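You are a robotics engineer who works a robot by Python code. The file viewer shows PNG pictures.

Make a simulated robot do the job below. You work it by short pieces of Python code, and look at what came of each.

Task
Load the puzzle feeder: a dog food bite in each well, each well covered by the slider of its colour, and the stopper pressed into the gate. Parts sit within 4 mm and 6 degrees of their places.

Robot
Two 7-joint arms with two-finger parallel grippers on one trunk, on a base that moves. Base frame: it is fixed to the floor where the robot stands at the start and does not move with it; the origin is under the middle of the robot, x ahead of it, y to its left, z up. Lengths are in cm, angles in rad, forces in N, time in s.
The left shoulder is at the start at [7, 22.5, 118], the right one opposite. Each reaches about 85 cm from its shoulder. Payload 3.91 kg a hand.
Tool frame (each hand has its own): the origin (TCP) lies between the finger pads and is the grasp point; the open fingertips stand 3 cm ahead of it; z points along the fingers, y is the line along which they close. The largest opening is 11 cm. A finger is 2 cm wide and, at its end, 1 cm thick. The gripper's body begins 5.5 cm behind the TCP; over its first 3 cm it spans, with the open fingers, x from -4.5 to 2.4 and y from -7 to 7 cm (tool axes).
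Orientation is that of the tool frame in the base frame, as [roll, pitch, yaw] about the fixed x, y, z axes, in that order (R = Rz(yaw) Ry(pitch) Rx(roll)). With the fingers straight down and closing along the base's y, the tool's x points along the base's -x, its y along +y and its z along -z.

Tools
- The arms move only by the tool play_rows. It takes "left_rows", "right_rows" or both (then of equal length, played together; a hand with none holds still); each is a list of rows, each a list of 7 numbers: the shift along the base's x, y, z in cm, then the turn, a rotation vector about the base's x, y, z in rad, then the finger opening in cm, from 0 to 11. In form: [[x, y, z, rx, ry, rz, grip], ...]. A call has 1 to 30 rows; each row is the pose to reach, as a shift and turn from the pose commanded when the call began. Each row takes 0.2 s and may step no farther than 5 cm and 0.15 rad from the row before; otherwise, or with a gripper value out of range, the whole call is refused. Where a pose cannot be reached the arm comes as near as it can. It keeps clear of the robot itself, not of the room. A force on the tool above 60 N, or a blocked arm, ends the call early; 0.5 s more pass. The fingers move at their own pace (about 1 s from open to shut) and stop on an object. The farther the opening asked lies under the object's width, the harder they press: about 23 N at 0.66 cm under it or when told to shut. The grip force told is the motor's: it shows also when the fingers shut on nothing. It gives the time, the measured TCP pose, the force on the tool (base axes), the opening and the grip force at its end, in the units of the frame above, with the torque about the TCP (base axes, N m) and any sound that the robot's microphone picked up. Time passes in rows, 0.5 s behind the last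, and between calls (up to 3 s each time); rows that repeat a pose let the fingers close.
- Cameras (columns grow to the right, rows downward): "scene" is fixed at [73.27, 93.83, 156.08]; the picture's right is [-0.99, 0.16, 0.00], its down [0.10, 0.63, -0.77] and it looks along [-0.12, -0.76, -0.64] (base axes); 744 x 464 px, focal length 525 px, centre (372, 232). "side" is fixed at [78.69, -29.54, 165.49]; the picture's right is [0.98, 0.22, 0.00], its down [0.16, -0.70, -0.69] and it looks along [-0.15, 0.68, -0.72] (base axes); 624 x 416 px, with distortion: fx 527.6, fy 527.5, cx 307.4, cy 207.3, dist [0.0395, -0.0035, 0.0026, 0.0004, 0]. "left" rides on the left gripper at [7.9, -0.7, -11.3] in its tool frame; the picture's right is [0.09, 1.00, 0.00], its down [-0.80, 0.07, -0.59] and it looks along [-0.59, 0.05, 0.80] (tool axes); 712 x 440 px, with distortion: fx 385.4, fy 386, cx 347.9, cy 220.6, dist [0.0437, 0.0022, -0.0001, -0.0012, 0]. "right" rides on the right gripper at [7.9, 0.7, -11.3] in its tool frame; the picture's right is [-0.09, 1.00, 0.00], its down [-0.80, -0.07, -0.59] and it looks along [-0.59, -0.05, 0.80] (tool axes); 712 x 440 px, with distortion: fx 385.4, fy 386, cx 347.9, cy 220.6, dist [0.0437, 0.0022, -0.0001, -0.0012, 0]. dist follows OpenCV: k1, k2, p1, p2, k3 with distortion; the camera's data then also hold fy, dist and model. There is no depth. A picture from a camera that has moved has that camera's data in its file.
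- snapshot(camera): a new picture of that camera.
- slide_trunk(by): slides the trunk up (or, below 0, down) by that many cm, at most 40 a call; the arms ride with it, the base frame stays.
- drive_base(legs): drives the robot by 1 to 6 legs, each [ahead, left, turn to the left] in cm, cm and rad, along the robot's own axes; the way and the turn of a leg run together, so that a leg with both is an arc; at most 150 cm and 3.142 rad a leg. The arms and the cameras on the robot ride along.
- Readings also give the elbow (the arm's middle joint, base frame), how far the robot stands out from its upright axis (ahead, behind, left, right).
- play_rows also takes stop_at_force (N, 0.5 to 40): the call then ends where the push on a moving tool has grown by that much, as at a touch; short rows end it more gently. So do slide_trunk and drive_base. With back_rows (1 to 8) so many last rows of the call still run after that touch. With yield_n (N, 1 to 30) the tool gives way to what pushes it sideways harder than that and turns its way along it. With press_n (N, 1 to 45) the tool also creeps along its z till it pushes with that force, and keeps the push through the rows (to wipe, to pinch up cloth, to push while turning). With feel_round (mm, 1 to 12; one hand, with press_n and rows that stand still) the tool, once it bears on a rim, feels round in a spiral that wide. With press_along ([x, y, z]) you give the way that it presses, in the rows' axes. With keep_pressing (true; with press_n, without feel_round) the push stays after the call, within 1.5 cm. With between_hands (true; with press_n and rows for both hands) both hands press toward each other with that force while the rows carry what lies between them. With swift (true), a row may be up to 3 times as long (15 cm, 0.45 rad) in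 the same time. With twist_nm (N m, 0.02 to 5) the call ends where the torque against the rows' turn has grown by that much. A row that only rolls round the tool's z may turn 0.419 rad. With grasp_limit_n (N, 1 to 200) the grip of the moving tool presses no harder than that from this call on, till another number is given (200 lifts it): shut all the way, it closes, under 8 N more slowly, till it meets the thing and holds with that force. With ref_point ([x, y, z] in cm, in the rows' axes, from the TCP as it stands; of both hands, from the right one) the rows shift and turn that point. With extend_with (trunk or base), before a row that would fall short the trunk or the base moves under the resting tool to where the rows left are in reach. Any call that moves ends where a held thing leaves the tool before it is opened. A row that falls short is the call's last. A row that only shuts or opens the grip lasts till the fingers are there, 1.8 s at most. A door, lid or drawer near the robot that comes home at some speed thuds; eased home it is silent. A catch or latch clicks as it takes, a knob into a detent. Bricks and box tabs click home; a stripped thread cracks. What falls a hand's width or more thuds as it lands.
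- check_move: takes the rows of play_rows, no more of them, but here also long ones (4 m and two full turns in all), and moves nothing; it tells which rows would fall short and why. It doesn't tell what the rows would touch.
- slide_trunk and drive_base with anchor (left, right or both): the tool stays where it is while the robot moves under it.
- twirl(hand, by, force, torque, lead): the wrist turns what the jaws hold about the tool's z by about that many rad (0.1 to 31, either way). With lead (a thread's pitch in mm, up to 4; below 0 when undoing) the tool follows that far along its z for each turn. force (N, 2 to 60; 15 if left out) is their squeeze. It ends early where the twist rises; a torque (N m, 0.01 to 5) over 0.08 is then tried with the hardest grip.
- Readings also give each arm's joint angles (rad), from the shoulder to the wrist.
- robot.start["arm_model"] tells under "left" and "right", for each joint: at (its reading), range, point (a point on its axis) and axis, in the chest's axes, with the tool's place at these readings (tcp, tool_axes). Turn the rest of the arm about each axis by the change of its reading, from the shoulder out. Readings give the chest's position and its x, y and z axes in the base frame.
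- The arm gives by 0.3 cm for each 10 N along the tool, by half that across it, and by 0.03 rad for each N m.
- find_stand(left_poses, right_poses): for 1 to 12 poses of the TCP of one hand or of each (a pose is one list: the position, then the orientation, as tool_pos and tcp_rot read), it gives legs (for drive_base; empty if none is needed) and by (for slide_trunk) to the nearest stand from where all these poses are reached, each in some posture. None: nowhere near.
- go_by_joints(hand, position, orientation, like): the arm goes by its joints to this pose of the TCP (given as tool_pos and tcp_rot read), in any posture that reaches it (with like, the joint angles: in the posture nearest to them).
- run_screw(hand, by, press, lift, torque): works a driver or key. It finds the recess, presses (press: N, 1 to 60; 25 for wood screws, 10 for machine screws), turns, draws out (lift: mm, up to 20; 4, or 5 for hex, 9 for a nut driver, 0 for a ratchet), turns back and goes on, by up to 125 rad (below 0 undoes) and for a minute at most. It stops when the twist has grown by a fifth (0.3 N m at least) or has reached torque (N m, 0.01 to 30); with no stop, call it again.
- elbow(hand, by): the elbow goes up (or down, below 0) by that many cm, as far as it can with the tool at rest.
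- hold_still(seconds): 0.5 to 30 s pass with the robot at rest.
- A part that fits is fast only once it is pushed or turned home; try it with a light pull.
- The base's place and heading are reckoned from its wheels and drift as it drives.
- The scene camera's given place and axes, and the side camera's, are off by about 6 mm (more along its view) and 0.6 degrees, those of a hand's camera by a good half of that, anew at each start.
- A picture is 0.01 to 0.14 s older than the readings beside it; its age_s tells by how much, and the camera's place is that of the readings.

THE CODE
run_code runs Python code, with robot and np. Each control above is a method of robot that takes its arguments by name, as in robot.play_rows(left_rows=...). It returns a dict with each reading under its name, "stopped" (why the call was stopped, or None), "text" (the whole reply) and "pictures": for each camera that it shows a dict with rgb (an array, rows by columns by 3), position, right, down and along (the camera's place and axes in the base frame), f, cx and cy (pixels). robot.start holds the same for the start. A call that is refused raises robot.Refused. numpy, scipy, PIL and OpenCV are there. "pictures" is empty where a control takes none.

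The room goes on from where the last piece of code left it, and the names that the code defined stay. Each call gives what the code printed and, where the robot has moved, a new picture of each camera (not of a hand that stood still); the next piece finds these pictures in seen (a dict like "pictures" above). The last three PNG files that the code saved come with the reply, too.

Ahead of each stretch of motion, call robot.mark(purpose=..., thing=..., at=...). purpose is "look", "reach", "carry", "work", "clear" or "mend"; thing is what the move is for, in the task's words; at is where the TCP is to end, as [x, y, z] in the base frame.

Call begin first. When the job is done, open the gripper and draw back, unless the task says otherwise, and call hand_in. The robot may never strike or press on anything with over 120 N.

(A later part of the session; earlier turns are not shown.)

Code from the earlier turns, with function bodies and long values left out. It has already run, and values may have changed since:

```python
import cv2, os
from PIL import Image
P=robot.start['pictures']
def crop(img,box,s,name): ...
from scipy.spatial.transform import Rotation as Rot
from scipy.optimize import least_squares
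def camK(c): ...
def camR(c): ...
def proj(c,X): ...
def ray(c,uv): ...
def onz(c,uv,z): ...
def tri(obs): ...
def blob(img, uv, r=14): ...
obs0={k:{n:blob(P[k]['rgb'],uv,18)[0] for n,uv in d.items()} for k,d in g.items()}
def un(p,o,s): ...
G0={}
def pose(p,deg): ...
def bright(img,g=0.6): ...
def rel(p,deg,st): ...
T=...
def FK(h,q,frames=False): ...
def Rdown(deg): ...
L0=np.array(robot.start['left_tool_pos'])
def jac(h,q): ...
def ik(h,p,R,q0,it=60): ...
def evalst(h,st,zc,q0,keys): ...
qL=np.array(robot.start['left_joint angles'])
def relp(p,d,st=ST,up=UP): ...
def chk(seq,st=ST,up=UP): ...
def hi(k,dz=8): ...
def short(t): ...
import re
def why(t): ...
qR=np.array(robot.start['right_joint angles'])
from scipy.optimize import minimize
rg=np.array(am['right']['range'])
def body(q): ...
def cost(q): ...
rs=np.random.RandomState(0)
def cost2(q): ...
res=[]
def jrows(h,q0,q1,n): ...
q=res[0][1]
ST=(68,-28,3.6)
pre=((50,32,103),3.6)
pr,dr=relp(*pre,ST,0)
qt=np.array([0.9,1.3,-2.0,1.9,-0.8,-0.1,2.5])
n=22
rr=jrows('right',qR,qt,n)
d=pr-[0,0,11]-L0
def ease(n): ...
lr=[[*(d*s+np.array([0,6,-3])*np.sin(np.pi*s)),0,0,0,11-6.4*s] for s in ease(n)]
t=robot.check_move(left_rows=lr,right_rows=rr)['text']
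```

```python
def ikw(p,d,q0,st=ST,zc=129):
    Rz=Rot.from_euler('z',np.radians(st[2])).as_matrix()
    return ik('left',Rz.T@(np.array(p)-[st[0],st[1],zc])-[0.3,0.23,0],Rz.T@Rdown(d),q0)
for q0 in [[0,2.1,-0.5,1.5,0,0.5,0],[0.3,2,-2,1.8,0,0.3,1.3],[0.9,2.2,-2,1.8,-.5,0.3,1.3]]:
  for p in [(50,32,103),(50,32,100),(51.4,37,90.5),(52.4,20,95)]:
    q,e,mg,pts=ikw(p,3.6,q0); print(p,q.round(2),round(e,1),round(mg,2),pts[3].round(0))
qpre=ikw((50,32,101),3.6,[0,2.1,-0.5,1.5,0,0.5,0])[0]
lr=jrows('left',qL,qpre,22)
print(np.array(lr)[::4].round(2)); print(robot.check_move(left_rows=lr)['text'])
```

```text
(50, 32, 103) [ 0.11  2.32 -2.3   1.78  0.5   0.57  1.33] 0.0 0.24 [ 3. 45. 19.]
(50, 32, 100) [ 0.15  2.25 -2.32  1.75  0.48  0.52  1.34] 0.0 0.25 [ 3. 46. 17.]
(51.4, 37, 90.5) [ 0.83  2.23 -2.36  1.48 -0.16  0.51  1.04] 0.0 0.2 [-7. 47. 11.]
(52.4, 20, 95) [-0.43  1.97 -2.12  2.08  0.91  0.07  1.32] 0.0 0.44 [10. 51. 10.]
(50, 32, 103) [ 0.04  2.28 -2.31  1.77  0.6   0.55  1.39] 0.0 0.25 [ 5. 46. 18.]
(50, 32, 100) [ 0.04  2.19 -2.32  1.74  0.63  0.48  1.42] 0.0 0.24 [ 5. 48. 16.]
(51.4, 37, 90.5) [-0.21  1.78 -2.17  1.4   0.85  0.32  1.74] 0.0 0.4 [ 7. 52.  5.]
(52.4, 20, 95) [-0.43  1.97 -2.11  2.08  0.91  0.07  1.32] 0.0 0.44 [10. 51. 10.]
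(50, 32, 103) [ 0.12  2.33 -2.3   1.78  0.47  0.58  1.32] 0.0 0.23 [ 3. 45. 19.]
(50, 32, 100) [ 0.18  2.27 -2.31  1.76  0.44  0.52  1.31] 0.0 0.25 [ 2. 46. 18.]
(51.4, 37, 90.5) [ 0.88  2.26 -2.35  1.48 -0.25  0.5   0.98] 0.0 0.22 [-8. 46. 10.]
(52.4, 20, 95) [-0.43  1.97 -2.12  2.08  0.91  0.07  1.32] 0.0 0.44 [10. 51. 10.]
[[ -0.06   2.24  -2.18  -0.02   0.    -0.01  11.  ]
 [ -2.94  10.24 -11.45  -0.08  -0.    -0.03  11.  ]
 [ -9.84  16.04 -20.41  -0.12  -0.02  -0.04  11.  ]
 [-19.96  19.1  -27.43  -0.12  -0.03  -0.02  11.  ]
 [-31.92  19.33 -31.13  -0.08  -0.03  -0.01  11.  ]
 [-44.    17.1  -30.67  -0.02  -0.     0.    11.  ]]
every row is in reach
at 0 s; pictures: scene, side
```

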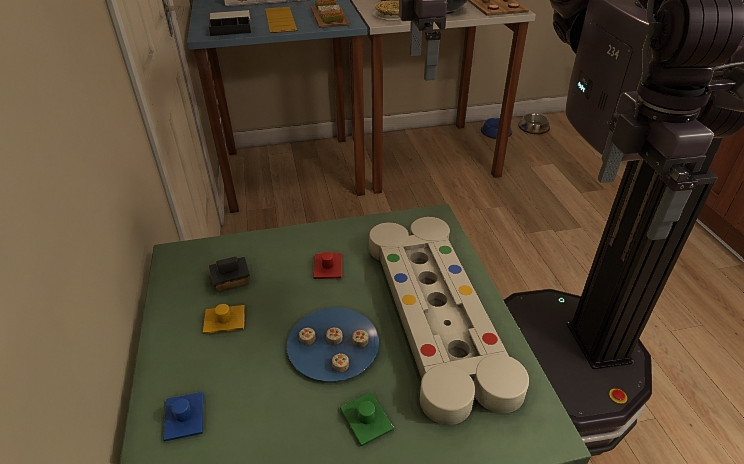

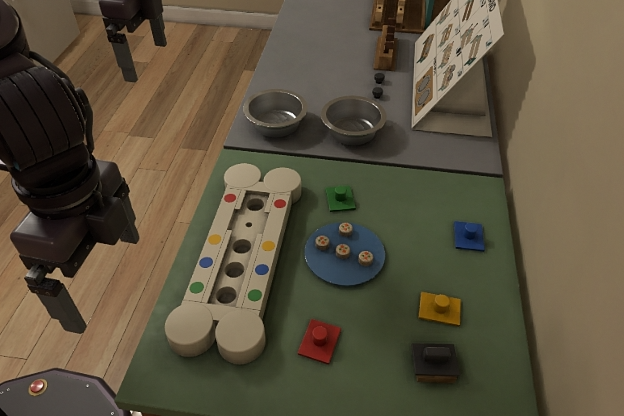

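```python
for i,row in enumerate(lr): row[6]=max(4.6,11-6.4*(i+1)/12)
robot.mark(purpose='reach',thing='dog food bite',at=[50,32,101])
r=robot.slide_trunk(by=11); print(r['stopped'],r['left_tool_pos'])
r=robot.play_rows(left_rows=lr,right_rows=rr); print(r['text'])
```

```text
None [33.15, 45.13, 130.25]
t: 7.3
left_tool_pos: [-14.05, 60.94, 100.73]
left_tcp_rot: [-3.136, -0.005, 3.142]
left_ft_force: [-0.9, -0.6, -0.2]
left_torque: [-0.02, -0.02, -0.01]
left_grip_width: 4.61
left_grip_force: 0.0
left_joint angles: [0.585, 2.55, -2.171, 1.778, -0.239, 0.565, 0.941]
left_elbow: [-7.19, 40.83, 148.4]
right_tool_pos: [14.85, -30.74, 75.38]
right_tcp_rot: [3.111, -0.432, 2.675]
right_ft_force: [-0.1, -0.1, 0.3]
right_torque: [0.0, 0.07, 0.01]
right_grip_width: 10.99
right_grip_force: 0.1
right_joint angles: [0.995, 1.271, -2.117, 1.888, -0.764, -0.079, 2.52]
right_elbow: [15.29, -50.65, 122.87]
left joints allow a turn about the tool's z of: [4.712, -1.92]
right joints allow a turn about the tool's z of: [0.524, -5.585]
trunk travel left (down, up): [-78.5, 15.5]
robot x, y, heading: [0.08, -0.02, 0.001]
stands out: [30.6, 26.5, 66.6, 57.9]
chest position: [0.01, 0.03, 129.09]
chest axes: [[1.0, 0.0, -0.0004], [0.0, 1.0, -0.0004], [0.0004, 0.0004, 1.0]]
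at 7 s; pictures: scene, right, left, side
```

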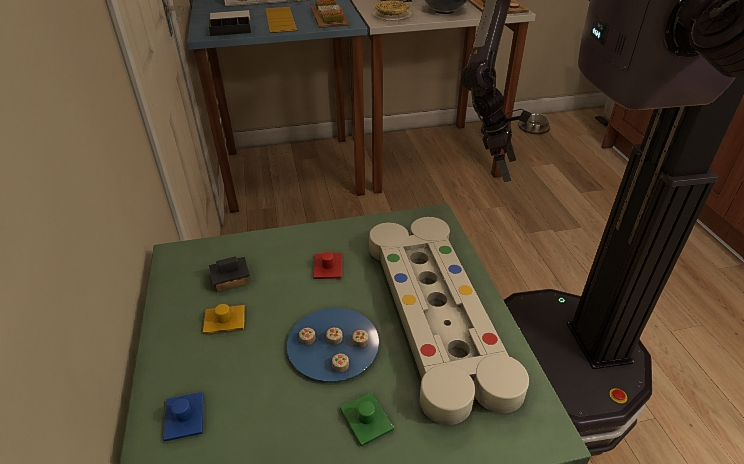

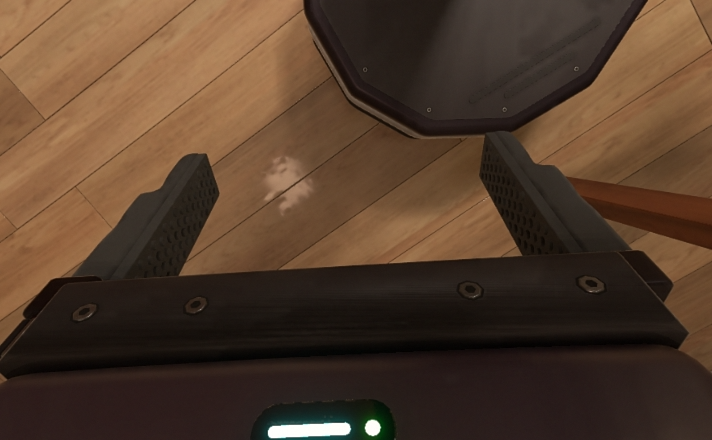

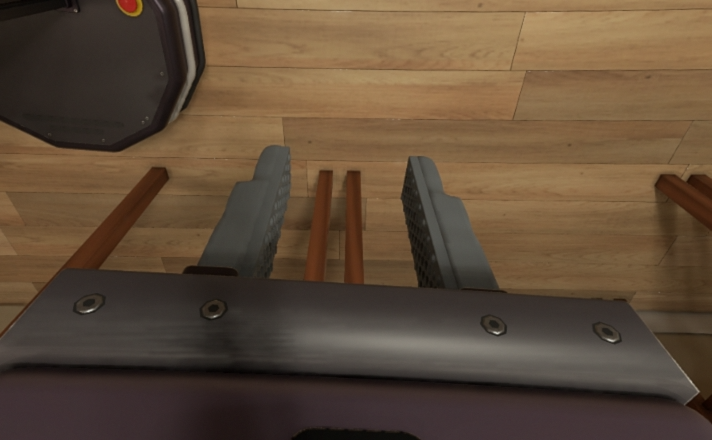

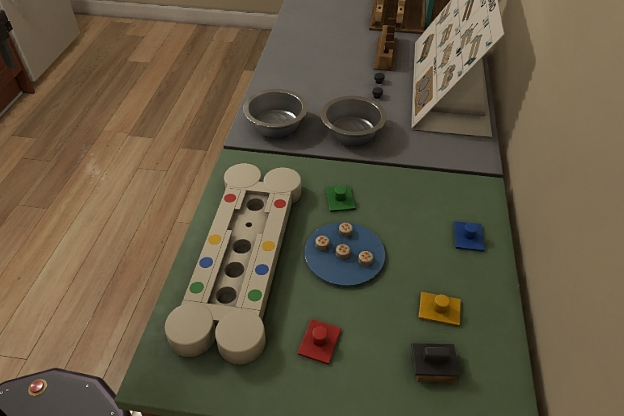

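```python
PF={'left46':seen['left'],'left110':P['left']}
print('leg foot',onz(seen['left'],[(152,167),(166,167),(170,179)],0))
robot.mark(purpose='reach',thing='dog food bite',at=[50,32,101])
r=robot.drive_base(legs=[[33,-37,0],[35.2,7.9,0.063]]); print(r['text'])
```

```text
leg foot [[44.165  1.533  0.   ]
 [43.734  5.976  0.   ]
 [48.165  6.411  0.   ]]
t: 12.7
left_tool_pos: [47.57, 32.2, 100.75]
left_tcp_rot: [-3.134, -0.007, -3.065]
left_ft_force: [-0.4, 0.5, 0.1]
left_torque: [0.02, 0.02, 0.02]
left_grip_width: 4.61
left_grip_force: 0.0
left_joint angles: [0.586, 2.548, -2.173, 1.777, -0.239, 0.565, 0.941]
left_elbow: [56.16, 12.32, 148.21]
right_tool_pos: [83.6, -56.89, 75.36]
right_tcp_rot: [3.11, -0.434, 2.757]
right_ft_force: [0.3, -0.7, 0.1]
right_torque: [-0.02, 0.0, 0.0]
right_grip_width: 10.99
right_grip_force: 0.1
right_joint angles: [0.993, 1.269, -2.117, 1.887, -0.763, -0.079, 2.519]
right_elbow: [85.25, -76.67, 122.43]
trunk travel left (down, up): [-78.6, 15.4]
robot x, y, heading: [66.06, -27.33, 0.082]
stands out: [30.7, 26.5, 66.6, 57.8]
chest position: [66.39, -27.5, 129.05]
chest axes: [[0.9968, 0.0795, -0.0012], [-0.0795, 0.9968, -0.0005], [0.0011, 0.0006, 1.0]]
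at 13 s; pictures: scene, right, left, side
```

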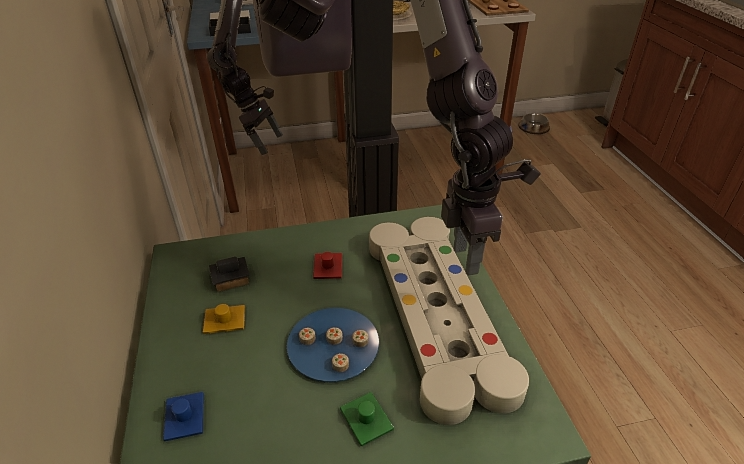

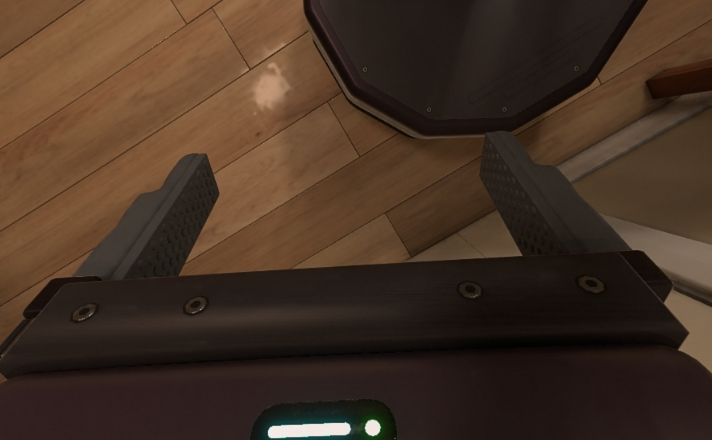

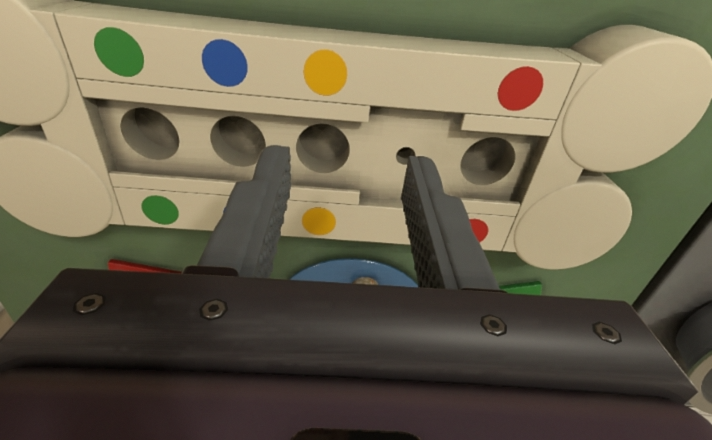

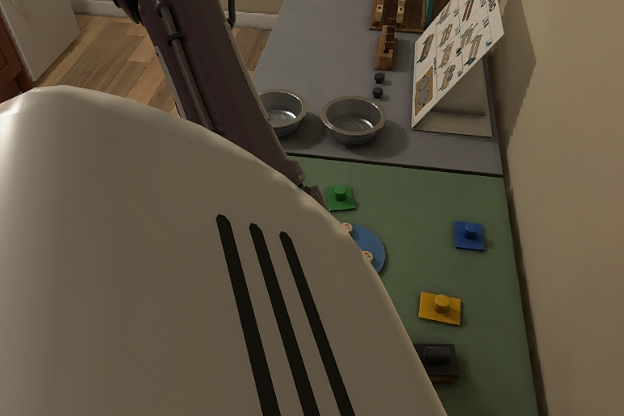

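```python
V=[]  # (picture, tcp pos, tcp R)
def keep(r,pic):
    V.append(dict(pic=pic,p=np.array(r['left_tool_pos']),R=Rot.from_euler('xyz',r['left_tcp_rot']).as_matrix(),g=r['left_grip_width'])); return len(V)-1
keep(r,seen['left'])
c=V[0]['pic']; print({a:b for a,b in c.items() if a!='rgb'})
print('cam in tool',V[0]['R'].T@(c['position']-V[0]['p']),camR(c)@V[0]['R'])
d0={'gN':(119,52),'bN':(224,62),'yN':(325,72),'rN':(520,88),'gF':(160,209),'yF':(318,220)}
V[0]['obs']={k:blob(c['rgb'],uv,34)[0] for k,uv in d0.items()}
for k,uv in V[0]['obs'].items(): print(k,uv,onz(c,uv,87.9)[0],tri([(P[j],obs0[j][k]) for j in ['scene','side']])[0])
crop(c['rgb'],(240,80,580,260),4,'a.png')
crop(PF['left46']['rgb'],(190,130,510,300),4,'b.png')
crop(P['left']['rgb'],(50,120,610,310),2.5,'c.png')
```

```text
{'position': array([ 39.88,  31.06, 112.01]), 'right': array([-0.166,  0.986, -0.006]), 'down': array([0.797, 0.138, 0.589]), 'along': array([ 0.581,  0.093, -0.808]), 'f': 385.4, 'cx': 347.9, 'cy': 220.6, 'fy': 386.0, 'dist': array([ 0.044,  0.002, -0.   , -0.001,  0.   ]), 'model': 'radial', 'age_s': 0.033}
cam in tool [  7.833  -0.633 -11.201] [[ 0.09   0.996 -0.001]
 [-0.801  0.072 -0.595]
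 [-0.592  0.054  0.804]]
gN [118.619  51.608] [47.574 18.792 87.9  ] [47.147 19.686 87.821]
bN [224.146  62.533] [47.072 24.714 87.9  ] [46.795 25.347 87.854]
yN [324.883  72.212] [46.577 30.646 87.9  ] [46.448 30.99  87.887]
rN [519.981  88.189] [45.565 42.554 87.9  ] [45.749 42.294 87.934]
gF [159.631 209.486] [58.604 19.719 87.9  ] [57.682 20.363 87.813]
yF [317.885 220.848] [57.634 31.549 87.9  ] [56.991 31.666 87.871]
at 13 s; pictures: a.png, b.png, c.png
```

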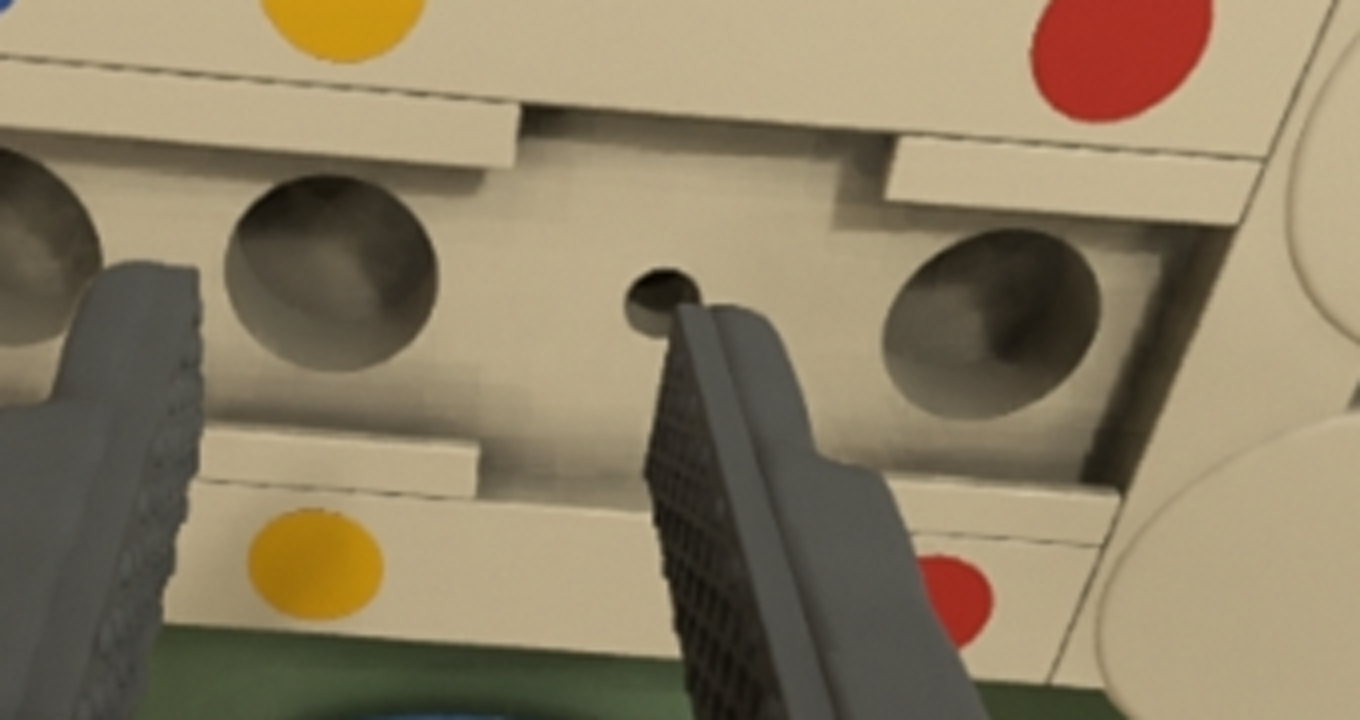

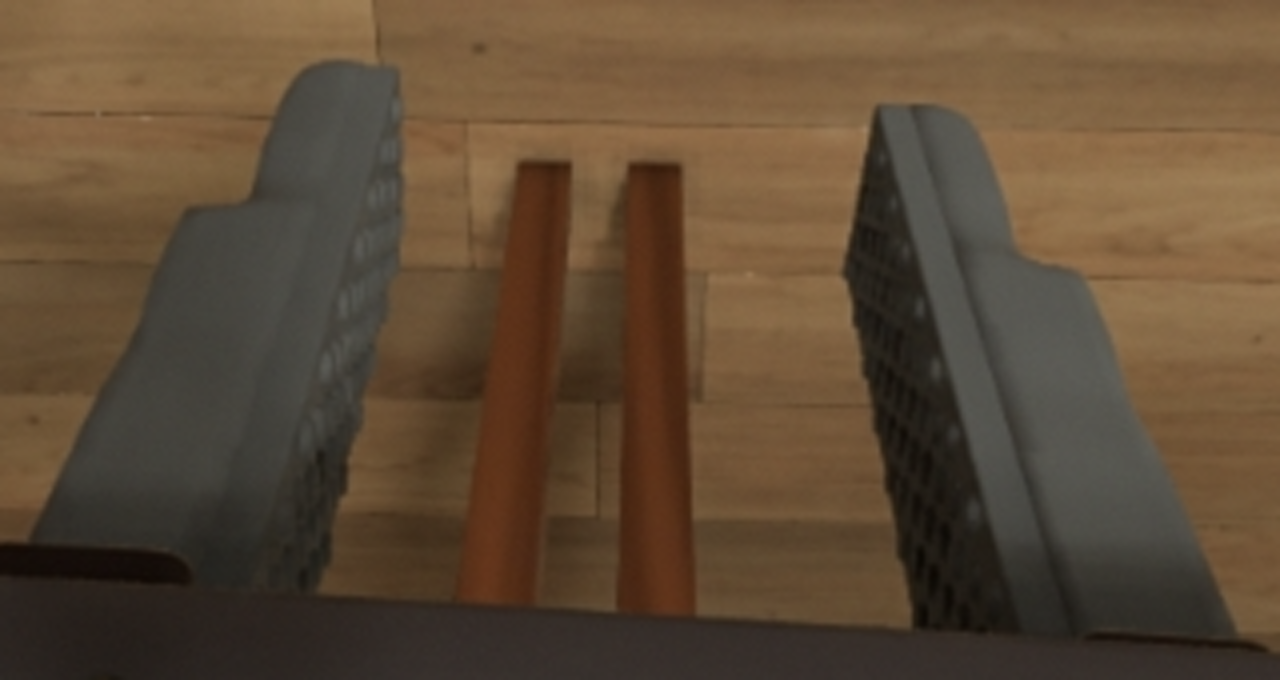

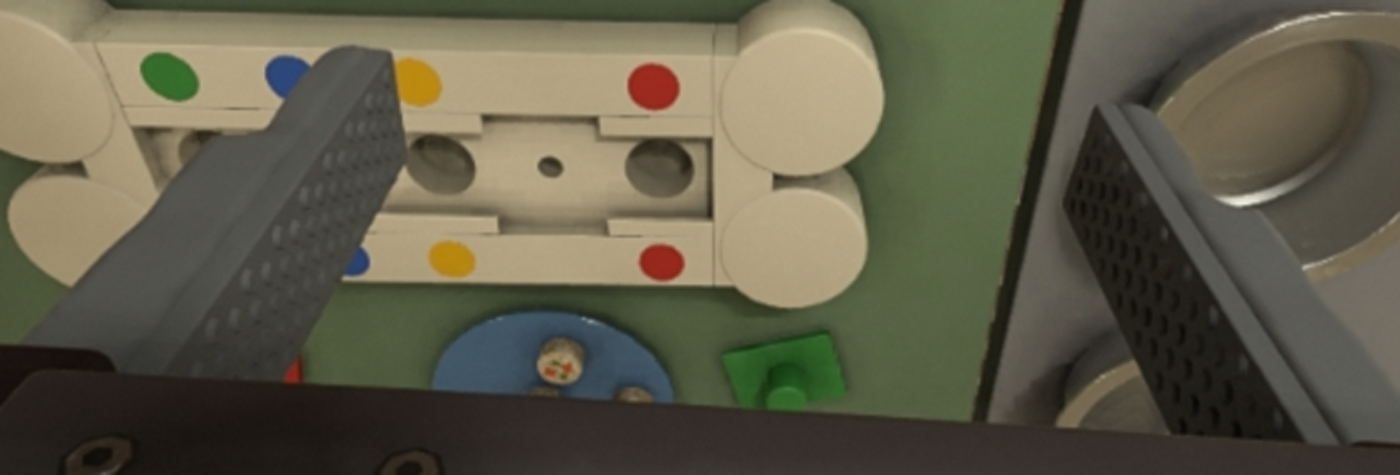

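```python
Rs=Rot.from_euler('xyz',robot.start['left_tcp_rot']).as_matrix()
print('cam in tool start',Rs.T@(P['left']['position']-L0),camR(P['left'])@Rs)
KC={k:c[k] for k in ['f','fy','cx','cy','dist']}
C0=np.array([7.9,-0.7,-11.3]); RC0=camR(dict(right=[0.09,0.996,0],down=[-0.801,0.072,-0.595],along=[-0.592,0.054,0.804]))
def mkcam(pos,R): return dict(KC,position=np.array(pos),right=R[0],down=R[1],along=R[2])
def toolcam(x): return mkcam(C0+x[:3],RC0@Rot.from_rotvec(x[3:6]).as_matrix().T)
FO=[(4.61,1,-1,un((398,68),(190,130),4)),(4.61,-1,-1,un((400,270),(190,130),4)),(4.61,1,1,un((877,106),(190,130),4)),(4.61,-1,1,un((845,270),(190,130),4)),
(10.98,1,-1,un((391,52),(50,120),2.5)),(10.98,-1,-1,un((406,165),(50,120),2.5)),(10.98,1,1,un((1097,105),(50,120),2.5)),(10.98,-1,1,un((1064,208),(50,120),2.5))]
def fres(x,fw,fz,fg):
    cm=toolcam(x)
    return np.concatenate([(proj(cm,[sx*fw,sy*(g/2+fg),fz])[0]-uv)/[0.6,0.6 if sx>0 else 2.0] for g,sx,sy,uv in FO])
def f(x): return np.r_[fres(x,1+x[6],3+x[7],x[8]),x[:3]/0.35,x[3:6]/0.005,x[6]/0.05,x[7]/0.05,x[8]/0.05]
print(fres(np.zeros(6),1,3,0).round(1))
s=least_squares(f,np.zeros(9)); print(s.x, s.fun.round(1)); print(np.sqrt(np.diag(np.linalg.inv(s.jac.T@s.jac))))
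xc=s.x[:6]
def wcam(v,x=None):
    t=toolcam(xc if x is None else x); return mkcam(v['p']+v['R']@t['position'],camR(t)@v['R'].T)
cm=wcam(V[0])
for z in (88,88.5,89):
    X={k:onz(cm,uv,z)[0] for k,uv in V[0]['obs'].items()}
    print(z,np.linalg.norm(X['gN']-X['rN'])/4,np.linalg.norm(X['gN']-X['yN'])/2,np.linalg.norm(X['gF']-X['yF'])/2,np.linalg.norm(X['yN']-X['yF']),X['yN'],X['yF'])
```

```text
cam in tool start [  7.909  -0.714 -11.236] [[ 0.087  0.996 -0.002]
 [-0.8    0.069 -0.596]
 [-0.593  0.054  0.803]]
[  5.5  -5.5   4.4  -5.6  -4.9  -5.6  -5.3  -1.5   8.1  -7.2   7.9  -2.8  -9.6  -4.7 -10.4  -1.7]
[-0.117  0.047  0.5   -0.     0.002  0.007  0.008 -0.01   0.05 ] [ 0.6  0.7  0.5 -3.   0.7 -0.  -0.   0.9 -1.1 -0.3  0.3 -0.1  0.3  0.2 -1.4  0.5 -0.3  0.1  1.4 -0.1  0.4  1.5  0.2 -0.2  1. ]
[0.077 0.074 0.09  0.004 0.005 0.003 0.021 0.05  0.02 ]
88 5.834550424345908 5.822348600797916 5.804786156018949 10.841203941147477 [46.434 30.572 88.   ] [57.246 31.377 88.   ]
88.5 5.71098154938658 5.699038146024999 5.6818476530478055 10.61160006822142 [46.297 30.582 88.5  ] [56.879 31.37  88.5  ]
89 5.587412674427254 5.575727691252083 5.558909150076665 10.381996195295349 [46.159 30.592 89.   ] [56.512 31.363 89.   ]
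at 13 s; pictures: none, as the robot has not moved
```

```python
from scipy.spatial.transform import Slerp
Xa=np.array([tri([(P[j],obs0[j][k]) for j in ['scene','side']])[0] for k in V[0]['obs']])
Xb=np.array([onz(cm,uv,88.62)[0] for uv in V[0]['obs'].values()])
a=Xa-Xa.mean(0);b=Xb-Xb.mean(0)
th=np.arctan2((a[:,0]*b[:,1]-a[:,1]*b[:,0]).sum(),(a[:,:2]*b[:,:2]).sum()); Rzz=Rot.from_euler('z',th).as_matrix()
def now(X): return (np.array(X)-Xa.mean(0))@Rzz.T+Xb.mean(0)
print(np.degrees(th),Xb.mean(0)-Xa.mean(0)); print(now(G0['bite'])); 
for k in ['wG','wB','wY','hole','wR']: print(k,now(G0[k]))
last=r
def cur(): return np.array(last['left_tool_pos']),Rot.from_euler('xyz',last['left_tcp_rot']).as_matrix()
def path(wps,deg,grip,step=3.0,rstep=0.11,rspan=(0,1),gspan=(0,0.7),g0=None,smooth=2,nmin=2):
    """rows along a rounded polyline through wps (absolute), turning to yaw deg on the way"""
    p0,R0_=cur(); R1=Rdown(deg) if np.isscalar(deg) else deg
    pts=np.array([p0]+[np.array(w,float) for w in wps])
    for _ in range(smooth if len(pts)>2 else 0):
        q=[pts[0]]
        for i in range(1,len(pts)-1):
            for nb in (pts[i-1],pts[i+1]):
                d=nb-pts[i]; L=np.linalg.norm(d); q.append(pts[i]+d*min(0.3,2.5/max(L,1e-6)))
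        pts=np.array(q+[pts[-1]])
    s=np.r_[0,np.cumsum(np.linalg.norm(np.diff(pts,axis=0),axis=1))]+1e-9*np.arange(len(pts))
    rv=Rot.from_matrix(R1@R0_.T).as_rotvec()
    n=int(min(30,max(nmin,np.ceil(s[-1]/step*1.15),np.ceil(np.linalg.norm(rv)/(rspan[1]-rspan[0])/rstep*1.15))))
    u=np.linspace(0,1,n+1)[1:]; u=0.4*u+0.6*(3*u*u-2*u**3)
    if g0 is None: g0=GC[0]
    rows=[]
    for t in u:
        p=np.array([np.interp(t*s[-1],s,pts[:,i]) for i in range(3)])
        fr=np.clip((t-rspan[0])/(rspan[1]-rspan[0]),0,1); fg=np.clip((t-gspan[0])/(gspan[1]-gspan[0]),0,1)
        rows.append([*(p-p0),*(rv*fr),float(g0+(grip-g0)*fg)])
    return rows
GC=[4.6]
def play(rows,check=True,**kw):
    global last
    rows=[[float(x) for x in row] for row in rows]
    if check:
        t=robot.check_move(left_rows=rows)['text']
        if 'every row' not in t: raise RuntimeError(t)
    last=robot.play_rows(left_rows=rows,**kw); GC[0]=rows[-1][6]
    p,R=cur(); e=Rot.from_matrix(R@Rdown(0).T).as_rotvec()
    print('t',last['t'],'pos',p,'tilt/yaw',np.degrees(e).round(2),'F',last['left_ft_force'],'T',last['left_torque'],'grip',last['left_grip_width'],last['left_grip_force'],'stop',last['stopped'])
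    ex=[l for l in last['text'].split('\n') if not re.match(r'(t:|left_|right_|trunk|robot x|stands|chest|left joints|right joints)',l)]
    if ex: print(ex)
    return last
def look():
    s=robot.snapshot(camera='left'); return keep(last,s['pictures']['left'])
YAW=4.7
B=now(G0['bite'])
robot.mark(purpose='reach',thing='dog food bite',at=[*B[2][:2].round(1),89])
play(path([[B[2][0],B[2][1],94.5]],YAW,4.6)); print(last['left_joint angles']); look()
```

```text
0.7863849079148517 [-0.152 -0.359  0.757]
[[75.089 34.808 86.84 ]
 [70.496 35.436 86.893]
 [66.149 36.624 86.835]
 [70.002 41.069 86.904]]
wG [52.361 19.694 87.467]
wB [51.939 25.341 87.523]
wY [51.496 30.998 87.539]
hole [51.099 36.62  87.59 ]
wR [50.635 42.275 87.585]
t 14.8 pos [66.21 36.78 94.41] tilt/yaw [-0.09 -0.12  4.56] F [-0.4, 0.4, 0.4] T [0.01, 0.01, 0.03] grip 4.61 0.1 stop None
[0.456, 2.248, -1.744, 1.792, -0.342, 0.391, 1.321]
at 15 s; pictures: scene, left, side
```

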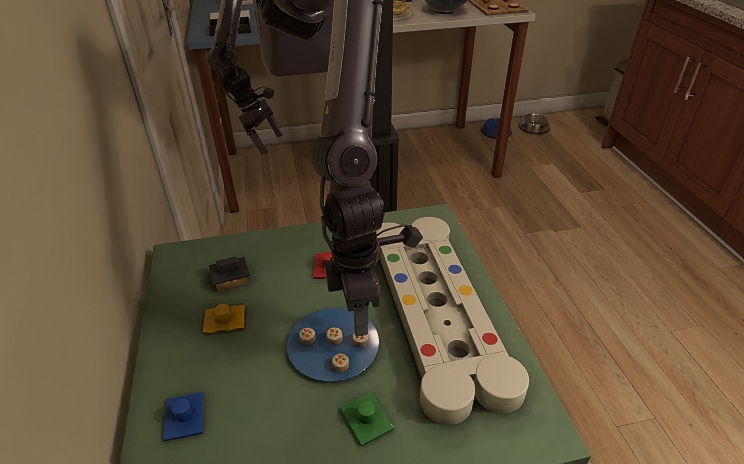

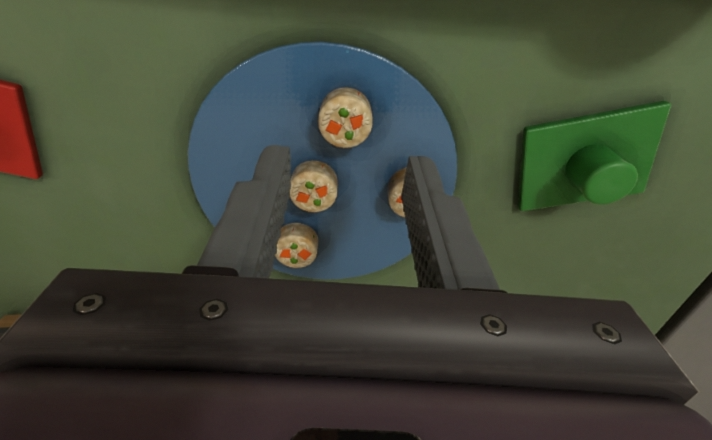

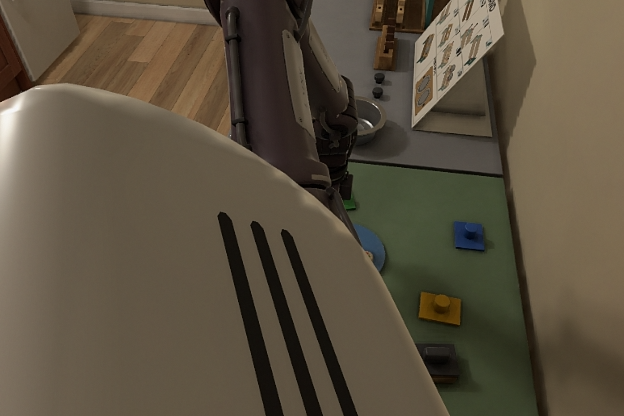

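```python
def overlay(v,curves,box,s,name,cm=None,g=1.0):
    cm=wcam(v) if cm is None else cm
    x0,y0,x1,y1=box
    im=cv2.resize(bright(v['pic']['rgb'],g)[y0:y1,x0:x1],None,fx=s,fy=s,interpolation=cv2.INTER_CUBIC).copy()
    for cv_ in curves:
        uv=(proj(cm,cv_)-[x0,y0]+0.5)*s-0.5
        cv2.polylines(im,[np.round(uv*8).astype(np.int32)],False,(255,0,255),1,cv2.LINE_AA,3)
    Image.fromarray(im).save(name)
def circ(p,r,n=48):
    t=np.linspace(0,2*np.pi,n+1); return np.c_[p[0]+r*np.cos(t),p[1]+r*np.sin(t),np.full(n+1,p[2])]
overlay(V[1],[circ(b,1.28) for b in B]+[circ(b-[0,0,1.7],1.28) for b in B],(250,60,440,280),5,'a.png')
print(onz(wcam(V[1]),[(346,123),(314,191),(296,249)],86.87))
```

```text
[[65.928 36.635 86.87 ]
 [70.137 35.498 86.87 ]
 [74.558 34.858 86.87 ]]
at 15 s; pictures: a.png
```

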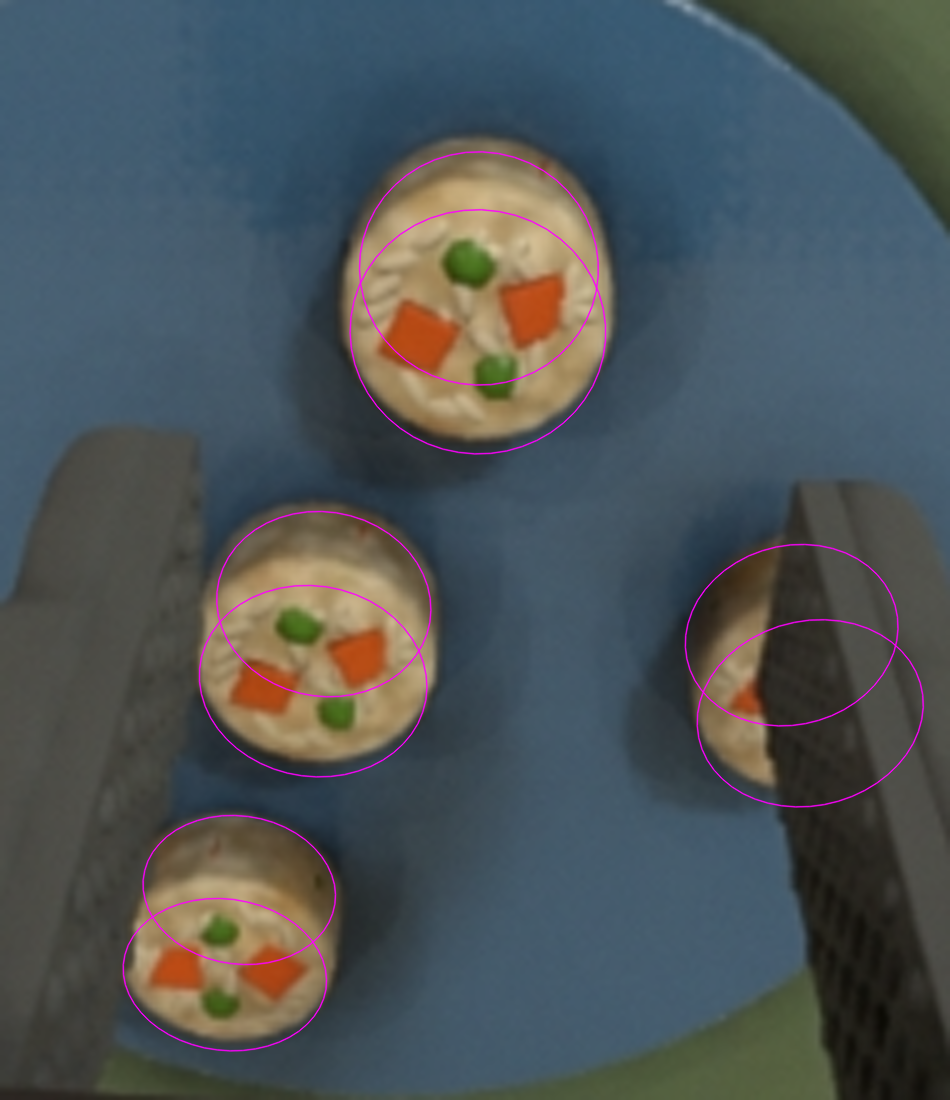

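```python
crop(bright(V[1]['pic']['rgb'],.7),(500,90,690,225),6,'a.png')
crop(bright(V[1]['pic']['rgb'],.7),(0,70,80,195),6,'b.png')
crop(V[0]['pic']['rgb'],(60,80,400,240),4,'c.png')
```

```text
at 15 s; pictures: a.png, b.png, c.png
```

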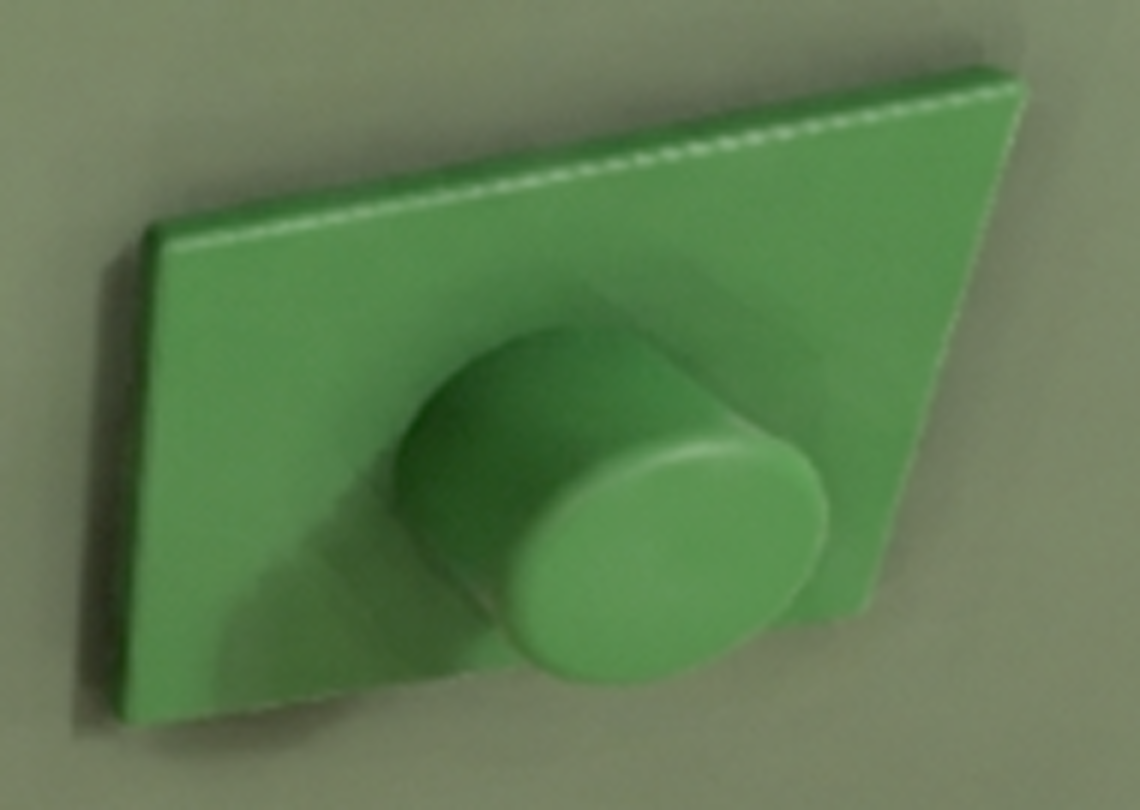

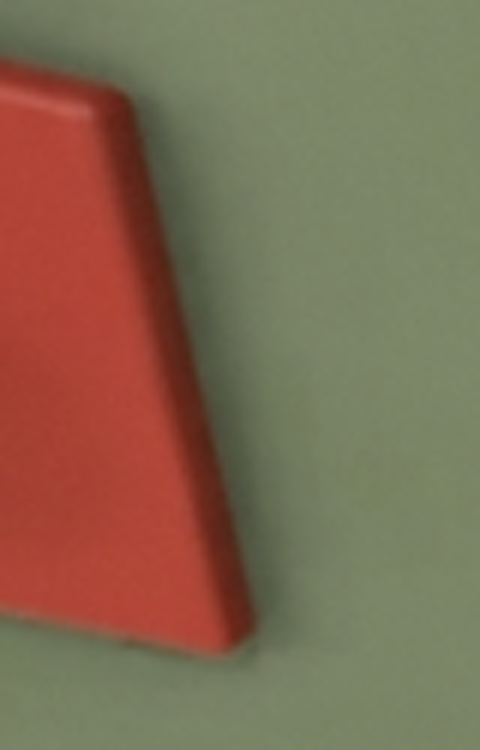

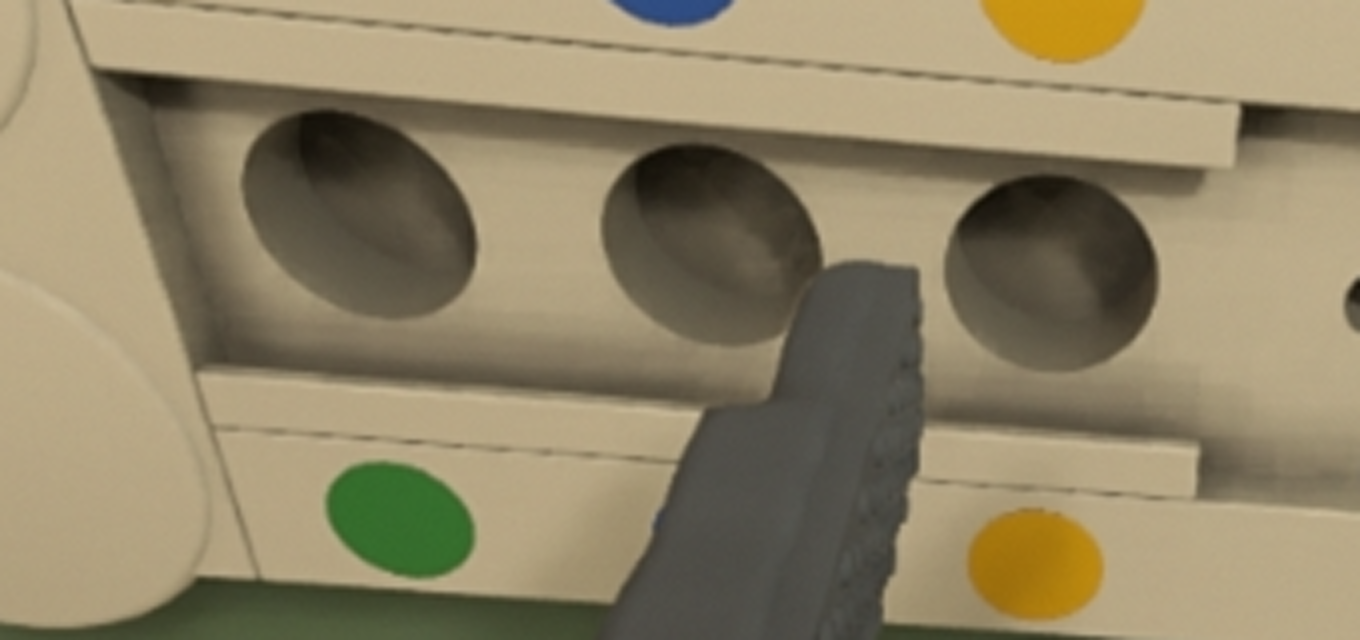

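```python
o=V[0]['obs']
for k,p in {'lipYN':(521,102),'lipYNin':(514,168),'lipYFin':(479,446),'lipYF':(475,497),'lipRN':(900,135),'lipRNin':(885,200),'endRN':(1239,224),'endRF':(1119,492),'wY':(332,274),'wR':(991,325),'hole':(662,303)}.items(): o[k]=un(p,(240,80),4)
for k,p in {'wG':(360,216),'wB':(712,246),'endGN':(93,68),'endGF':(197,369)}.items(): o[k]=un(p,(60,80),4)
V[1]['obs']={'green1':un((157,243),(500,90),6),'green2':un((1029,84),(500,90),6),'green3':un((868,612),(500,90),6),'green0':un((126,727),(500,90),6),'green4':un((668,563),(500,90),6),
'red2':un((97,112),(0,70),6),'red3':un((229,658),(0,70),6),'bite2':un((477,313),(250,60),5),'bite1':un((312,667),(250,60),5),'bite0':un((224,964),(250,60),5)}
from scipy.sparse import lil_matrix
def BA(verbose=True,sig=0.5,use=None):
    global xc,PT,DV,fpar
    views=[v for v in V if v.get('obs')]
    names=sorted({k for v in views for k in v['obs']}|set(obs0['scene']))
    X0=[]
    for k in names:
        if k in obs0['scene']: X0.append(now(tri([(P[j],obs0[j][k]) for j in ['scene','side']])[0]))
        else:
            ob=[(wcam(v),v['obs'][k]) for v in views if k in v['obs']]
            X0.append(tri(ob)[0] if len(ob)>1 else onz(*ob[0],86)[0])
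    X0=np.array(X0); idx={k:i for i,k in enumerate(names)}; nv=len(views)
    oX=9+12+6*nv
    def vv(v,d): return dict(p=v['p']+d[:3],R=Rot.from_rotvec(d[3:]).as_matrix()@v['R'])
    def f(x):
        X=X0+x[oX:].reshape(-1,3); out=[fres(x,1+x[6],3+x[7],x[8]),x[:3]/0.35,x[3:6]/0.005,x[6:9]/0.05]
        for i,j in enumerate(['scene','side']):
            d=x[9+6*i:15+6*i]; cj=dict(P[j]); R=camR(P[j])@Rzz.T@Rot.from_rotvec(d[3:]).as_matrix().T
            cj.update(position=now(P[j]['position'])+d[:3],right=R[0],down=R[1],along=R[2])
            ks=list(obs0[j]); out+=[(proj(cj,X[[idx[k] for k in ks]])-np.array([obs0[j][k] for k in ks])).ravel()/0.4,d[:3]/1.2,d[3:]/0.012]
        for i,v in enumerate(views):
            d=x[21+6*i:27+6*i]; ks=list(v['obs'])
            sg=np.array([1.2 if k.startswith('bite') else sig for k in ks])[:,None]
            out+=[((proj(wcam(vv(v,d),x),X[[idx[k] for k in ks]])-np.array([v['obs'][k] for k in ks]))/sg).ravel(),d[:3]/0.05,d[3:]/0.002]
        out.append(x[oX:]/5)
        return np.concatenate(out)
    x0=np.zeros(oX+X0.size); x0[:6]=xc
    s=least_squares(f,x0,loss='soft_l1',f_scale=1.5,x_scale='jac',max_nfev=25)
    sd_=np.sqrt(np.diag(np.linalg.inv(s.jac.T@s.jac)))
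    xc=s.x[:6].copy(); fpar=s.x[6:9]; PT=dict(zip(names,X0+s.x[oX:].reshape(-1,3)))
    for i,v in enumerate(views): v['d']=s.x[21+6*i:27+6*i]
    if verbose:
        print('rms',np.sqrt(np.mean(s.fun**2)).round(2),'xc',xc[:3],np.degrees(xc[3:]),'sd',sd_[:3],np.degrees(sd_[3:6]),'f',fpar)
        print('fixed',s.x[9:21]); 
        for v in views: print(' d',v['d'][:3],np.degrees(v['d'][3:]).round(2))
    return {k:sd_[oX+3*i:oX+3*i+3] for k,i in idx.items()}
SD=BA()
for k in PT:
    if k[:3] in('bit','hol','lip') or k[0]=='w' or len(k)==2 or k.startswith('green'): print(k,PT[k],SD[k])
```

```text
rms 0.41 xc [-0.124  0.089  0.495] [0.09  0.101 0.498] sd [0.075 0.065 0.096] [0.206 0.252 0.147] f [-0.005 -0.007  0.051]
fixed [-0.368 -0.218  0.023  0.001 -0.002  0.004  0.068  0.303 -0.607  0.002  0.006  0.001]
 d [-0.008 -0.005 -0.002] [-0.01  0.01  0.03]
 d [0.009 0.005 0.003] [-0.01 -0.01 -0.05]
bF [57.111 25.754 88.789] [0.097 0.094 0.164]
bN [46.638 24.956 88.823] [0.078 0.074 0.163]
bite0 [74.847 34.781 86.95 ] [0.132 0.084 0.165]
bite1 [70.264 35.402 87.007] [0.117 0.075 0.163]
bite2 [65.927 36.582 86.955] [0.103 0.069 0.164]
bite3 [69.775 41.022 87.039] [0.118 0.098 0.17 ]
gF [57.542 20.128 88.766] [0.098 0.089 0.159]
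gN [47.082 19.33  88.791] [0.083 0.096 0.164]
green0 [70.626 48.511 85.141] [0.118 0.101 0.163]
green1 [65.541 46.528 85.104] [0.099 0.09  0.163]
green2 [63.038 52.924 85.354] [0.098 0.115 0.16 ]
green3 [68.096 54.918 85.283] [0.114 0.125 0.163]
green4 [66.769 50.726 87.595] [0.104 0.107 0.154]
hole [50.988 36.577 87.787] [0.08  0.067 0.157]
lipRF [54.21  39.795 88.823] [0.093 0.092 0.164]
lipRFin [53.257 39.753 88.811] [0.093 0.092 0.165]
lipRN [47.235 39.193 88.829] [0.076 0.073 0.158]
lipRNin [48.241 39.306 88.849] [0.077 0.073 0.157]
lipYF [54.676 33.987 88.826] [0.087 0.064 0.154]
lipYFin [53.727 33.893 88.707] [0.09  0.063 0.154]
lipYN [47.63  33.458 88.845] [0.076 0.062 0.159]
lipYNin [48.651 33.534 88.843] [0.076 0.062 0.157]
rF [55.767 42.618 88.866] [0.093 0.095 0.165]
rN [45.319 41.783 88.894] [0.076 0.082 0.16 ]
wB [51.841 25.358 87.706] [0.084 0.073 0.16 ]
wG [52.29  19.73  87.675] [0.09  0.092 0.164]
wR [50.507 42.195 87.777] [0.081 0.081 0.158]
wY [51.392 30.986 87.733] [0.081 0.064 0.158]
yF [56.667 31.348 88.799] [0.089 0.065 0.152]
yN [46.2   30.568 88.858] [0.075 0.062 0.162]
at 15 s; pictures: none, as the robot has not moved
```

```python
YAW=4.55
def grab(p,deg,gopen,lim,via=[],gshut=0.0,step=2.2,**kw):
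    rows=path(via+[p],deg,gopen,step=step,**kw)
    rows.append(rows[-1][:6]+[gopen])
    rows.append(rows[-1][:6]+[gshut])
    return play(rows,grasp_limit_n=lim)
b=PT['bite2']
robot.mark(purpose='reach',thing='dog food bite',at=[round(b[0],1),round(b[1],1),89.05])
grab([b[0],b[1],89.05],YAW,4.2,8); i=look()
crop(V[i]['pic']['rgb'],(230,90,470,290),4,'a.png')
```

```text
t 17.6 pos [65.77 36.63 88.86] tilt/yaw [0.14 0.29 4.56] F [1.5, 0.2, 0.3] T [-0.02, 0.01, 0.0] grip 2.63 6.5 stop None
at 18 s; pictures: scene, left, side, a.png
```

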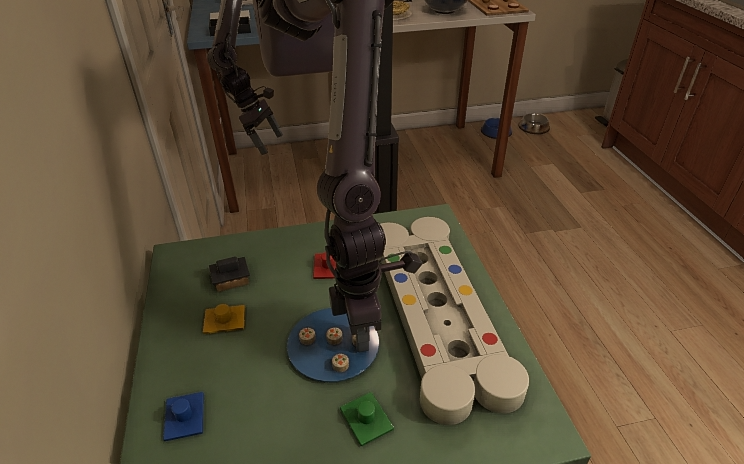

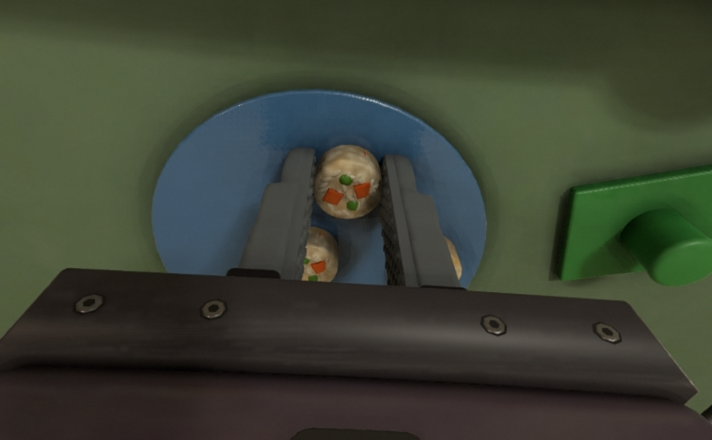

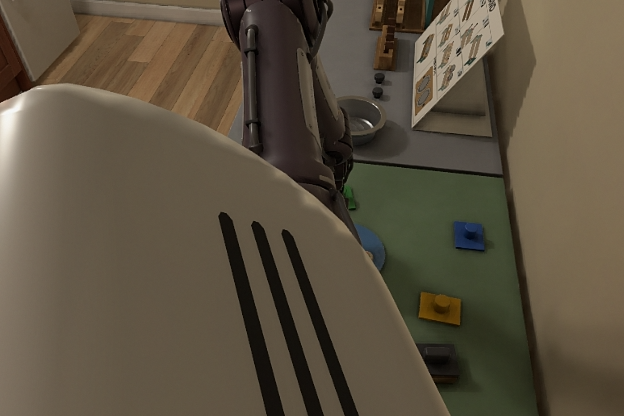

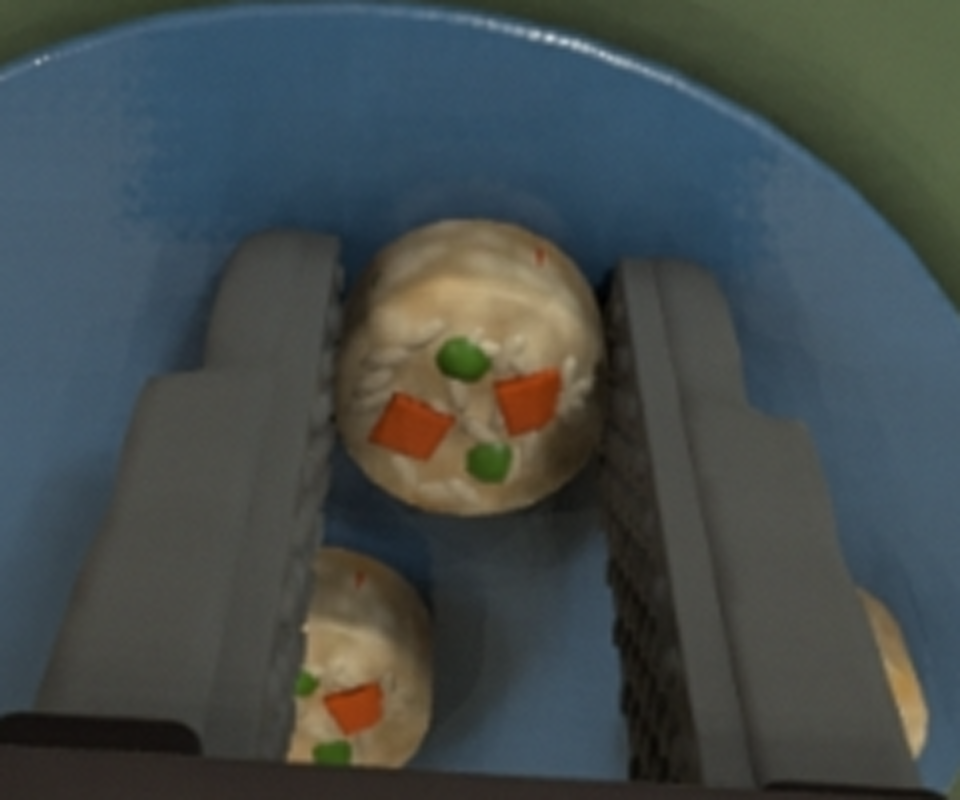

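```python
V[i]['obs']={'bite2':un((472,404),(230,90),4)}
def intool(v,uv,zt):
    return None
p,R=cur(); bt=R.T@(onz(wcam(V[i]),V[i]['obs']['bite2'],86.95)[0]-p); print('bite in tool',bt)
V[i]['obs']={}
w=PT['wY']; off=Rdown(YAW)@bt
robot.mark(purpose='carry',thing='dog food bite',at=[round(w[0],1),round(w[1],1),91.0])
play(path([[p[0]-0.5,p[1],94.2],[w[0]-off[0]+3,w[1]-off[1]+1,94.2],[w[0]-off[0],w[1]-off[1],93.2]],YAW,0)); i=look(); print(last['left_joint angles'])
```

```text
bite in tool [-0.126  0.009  1.909]
t 19.5 pos [51.13 30.84 93.24] tilt/yaw [ 0.16 -0.28  4.56] F [0.0, -0.5, -0.1] T [0.03, -0.01, 0.02] grip 2.63 6.9 stop None
[0.571, 2.34, -2.251, 1.819, -0.038, 0.379, 1.105]
at 20 s; pictures: scene, left, side
```

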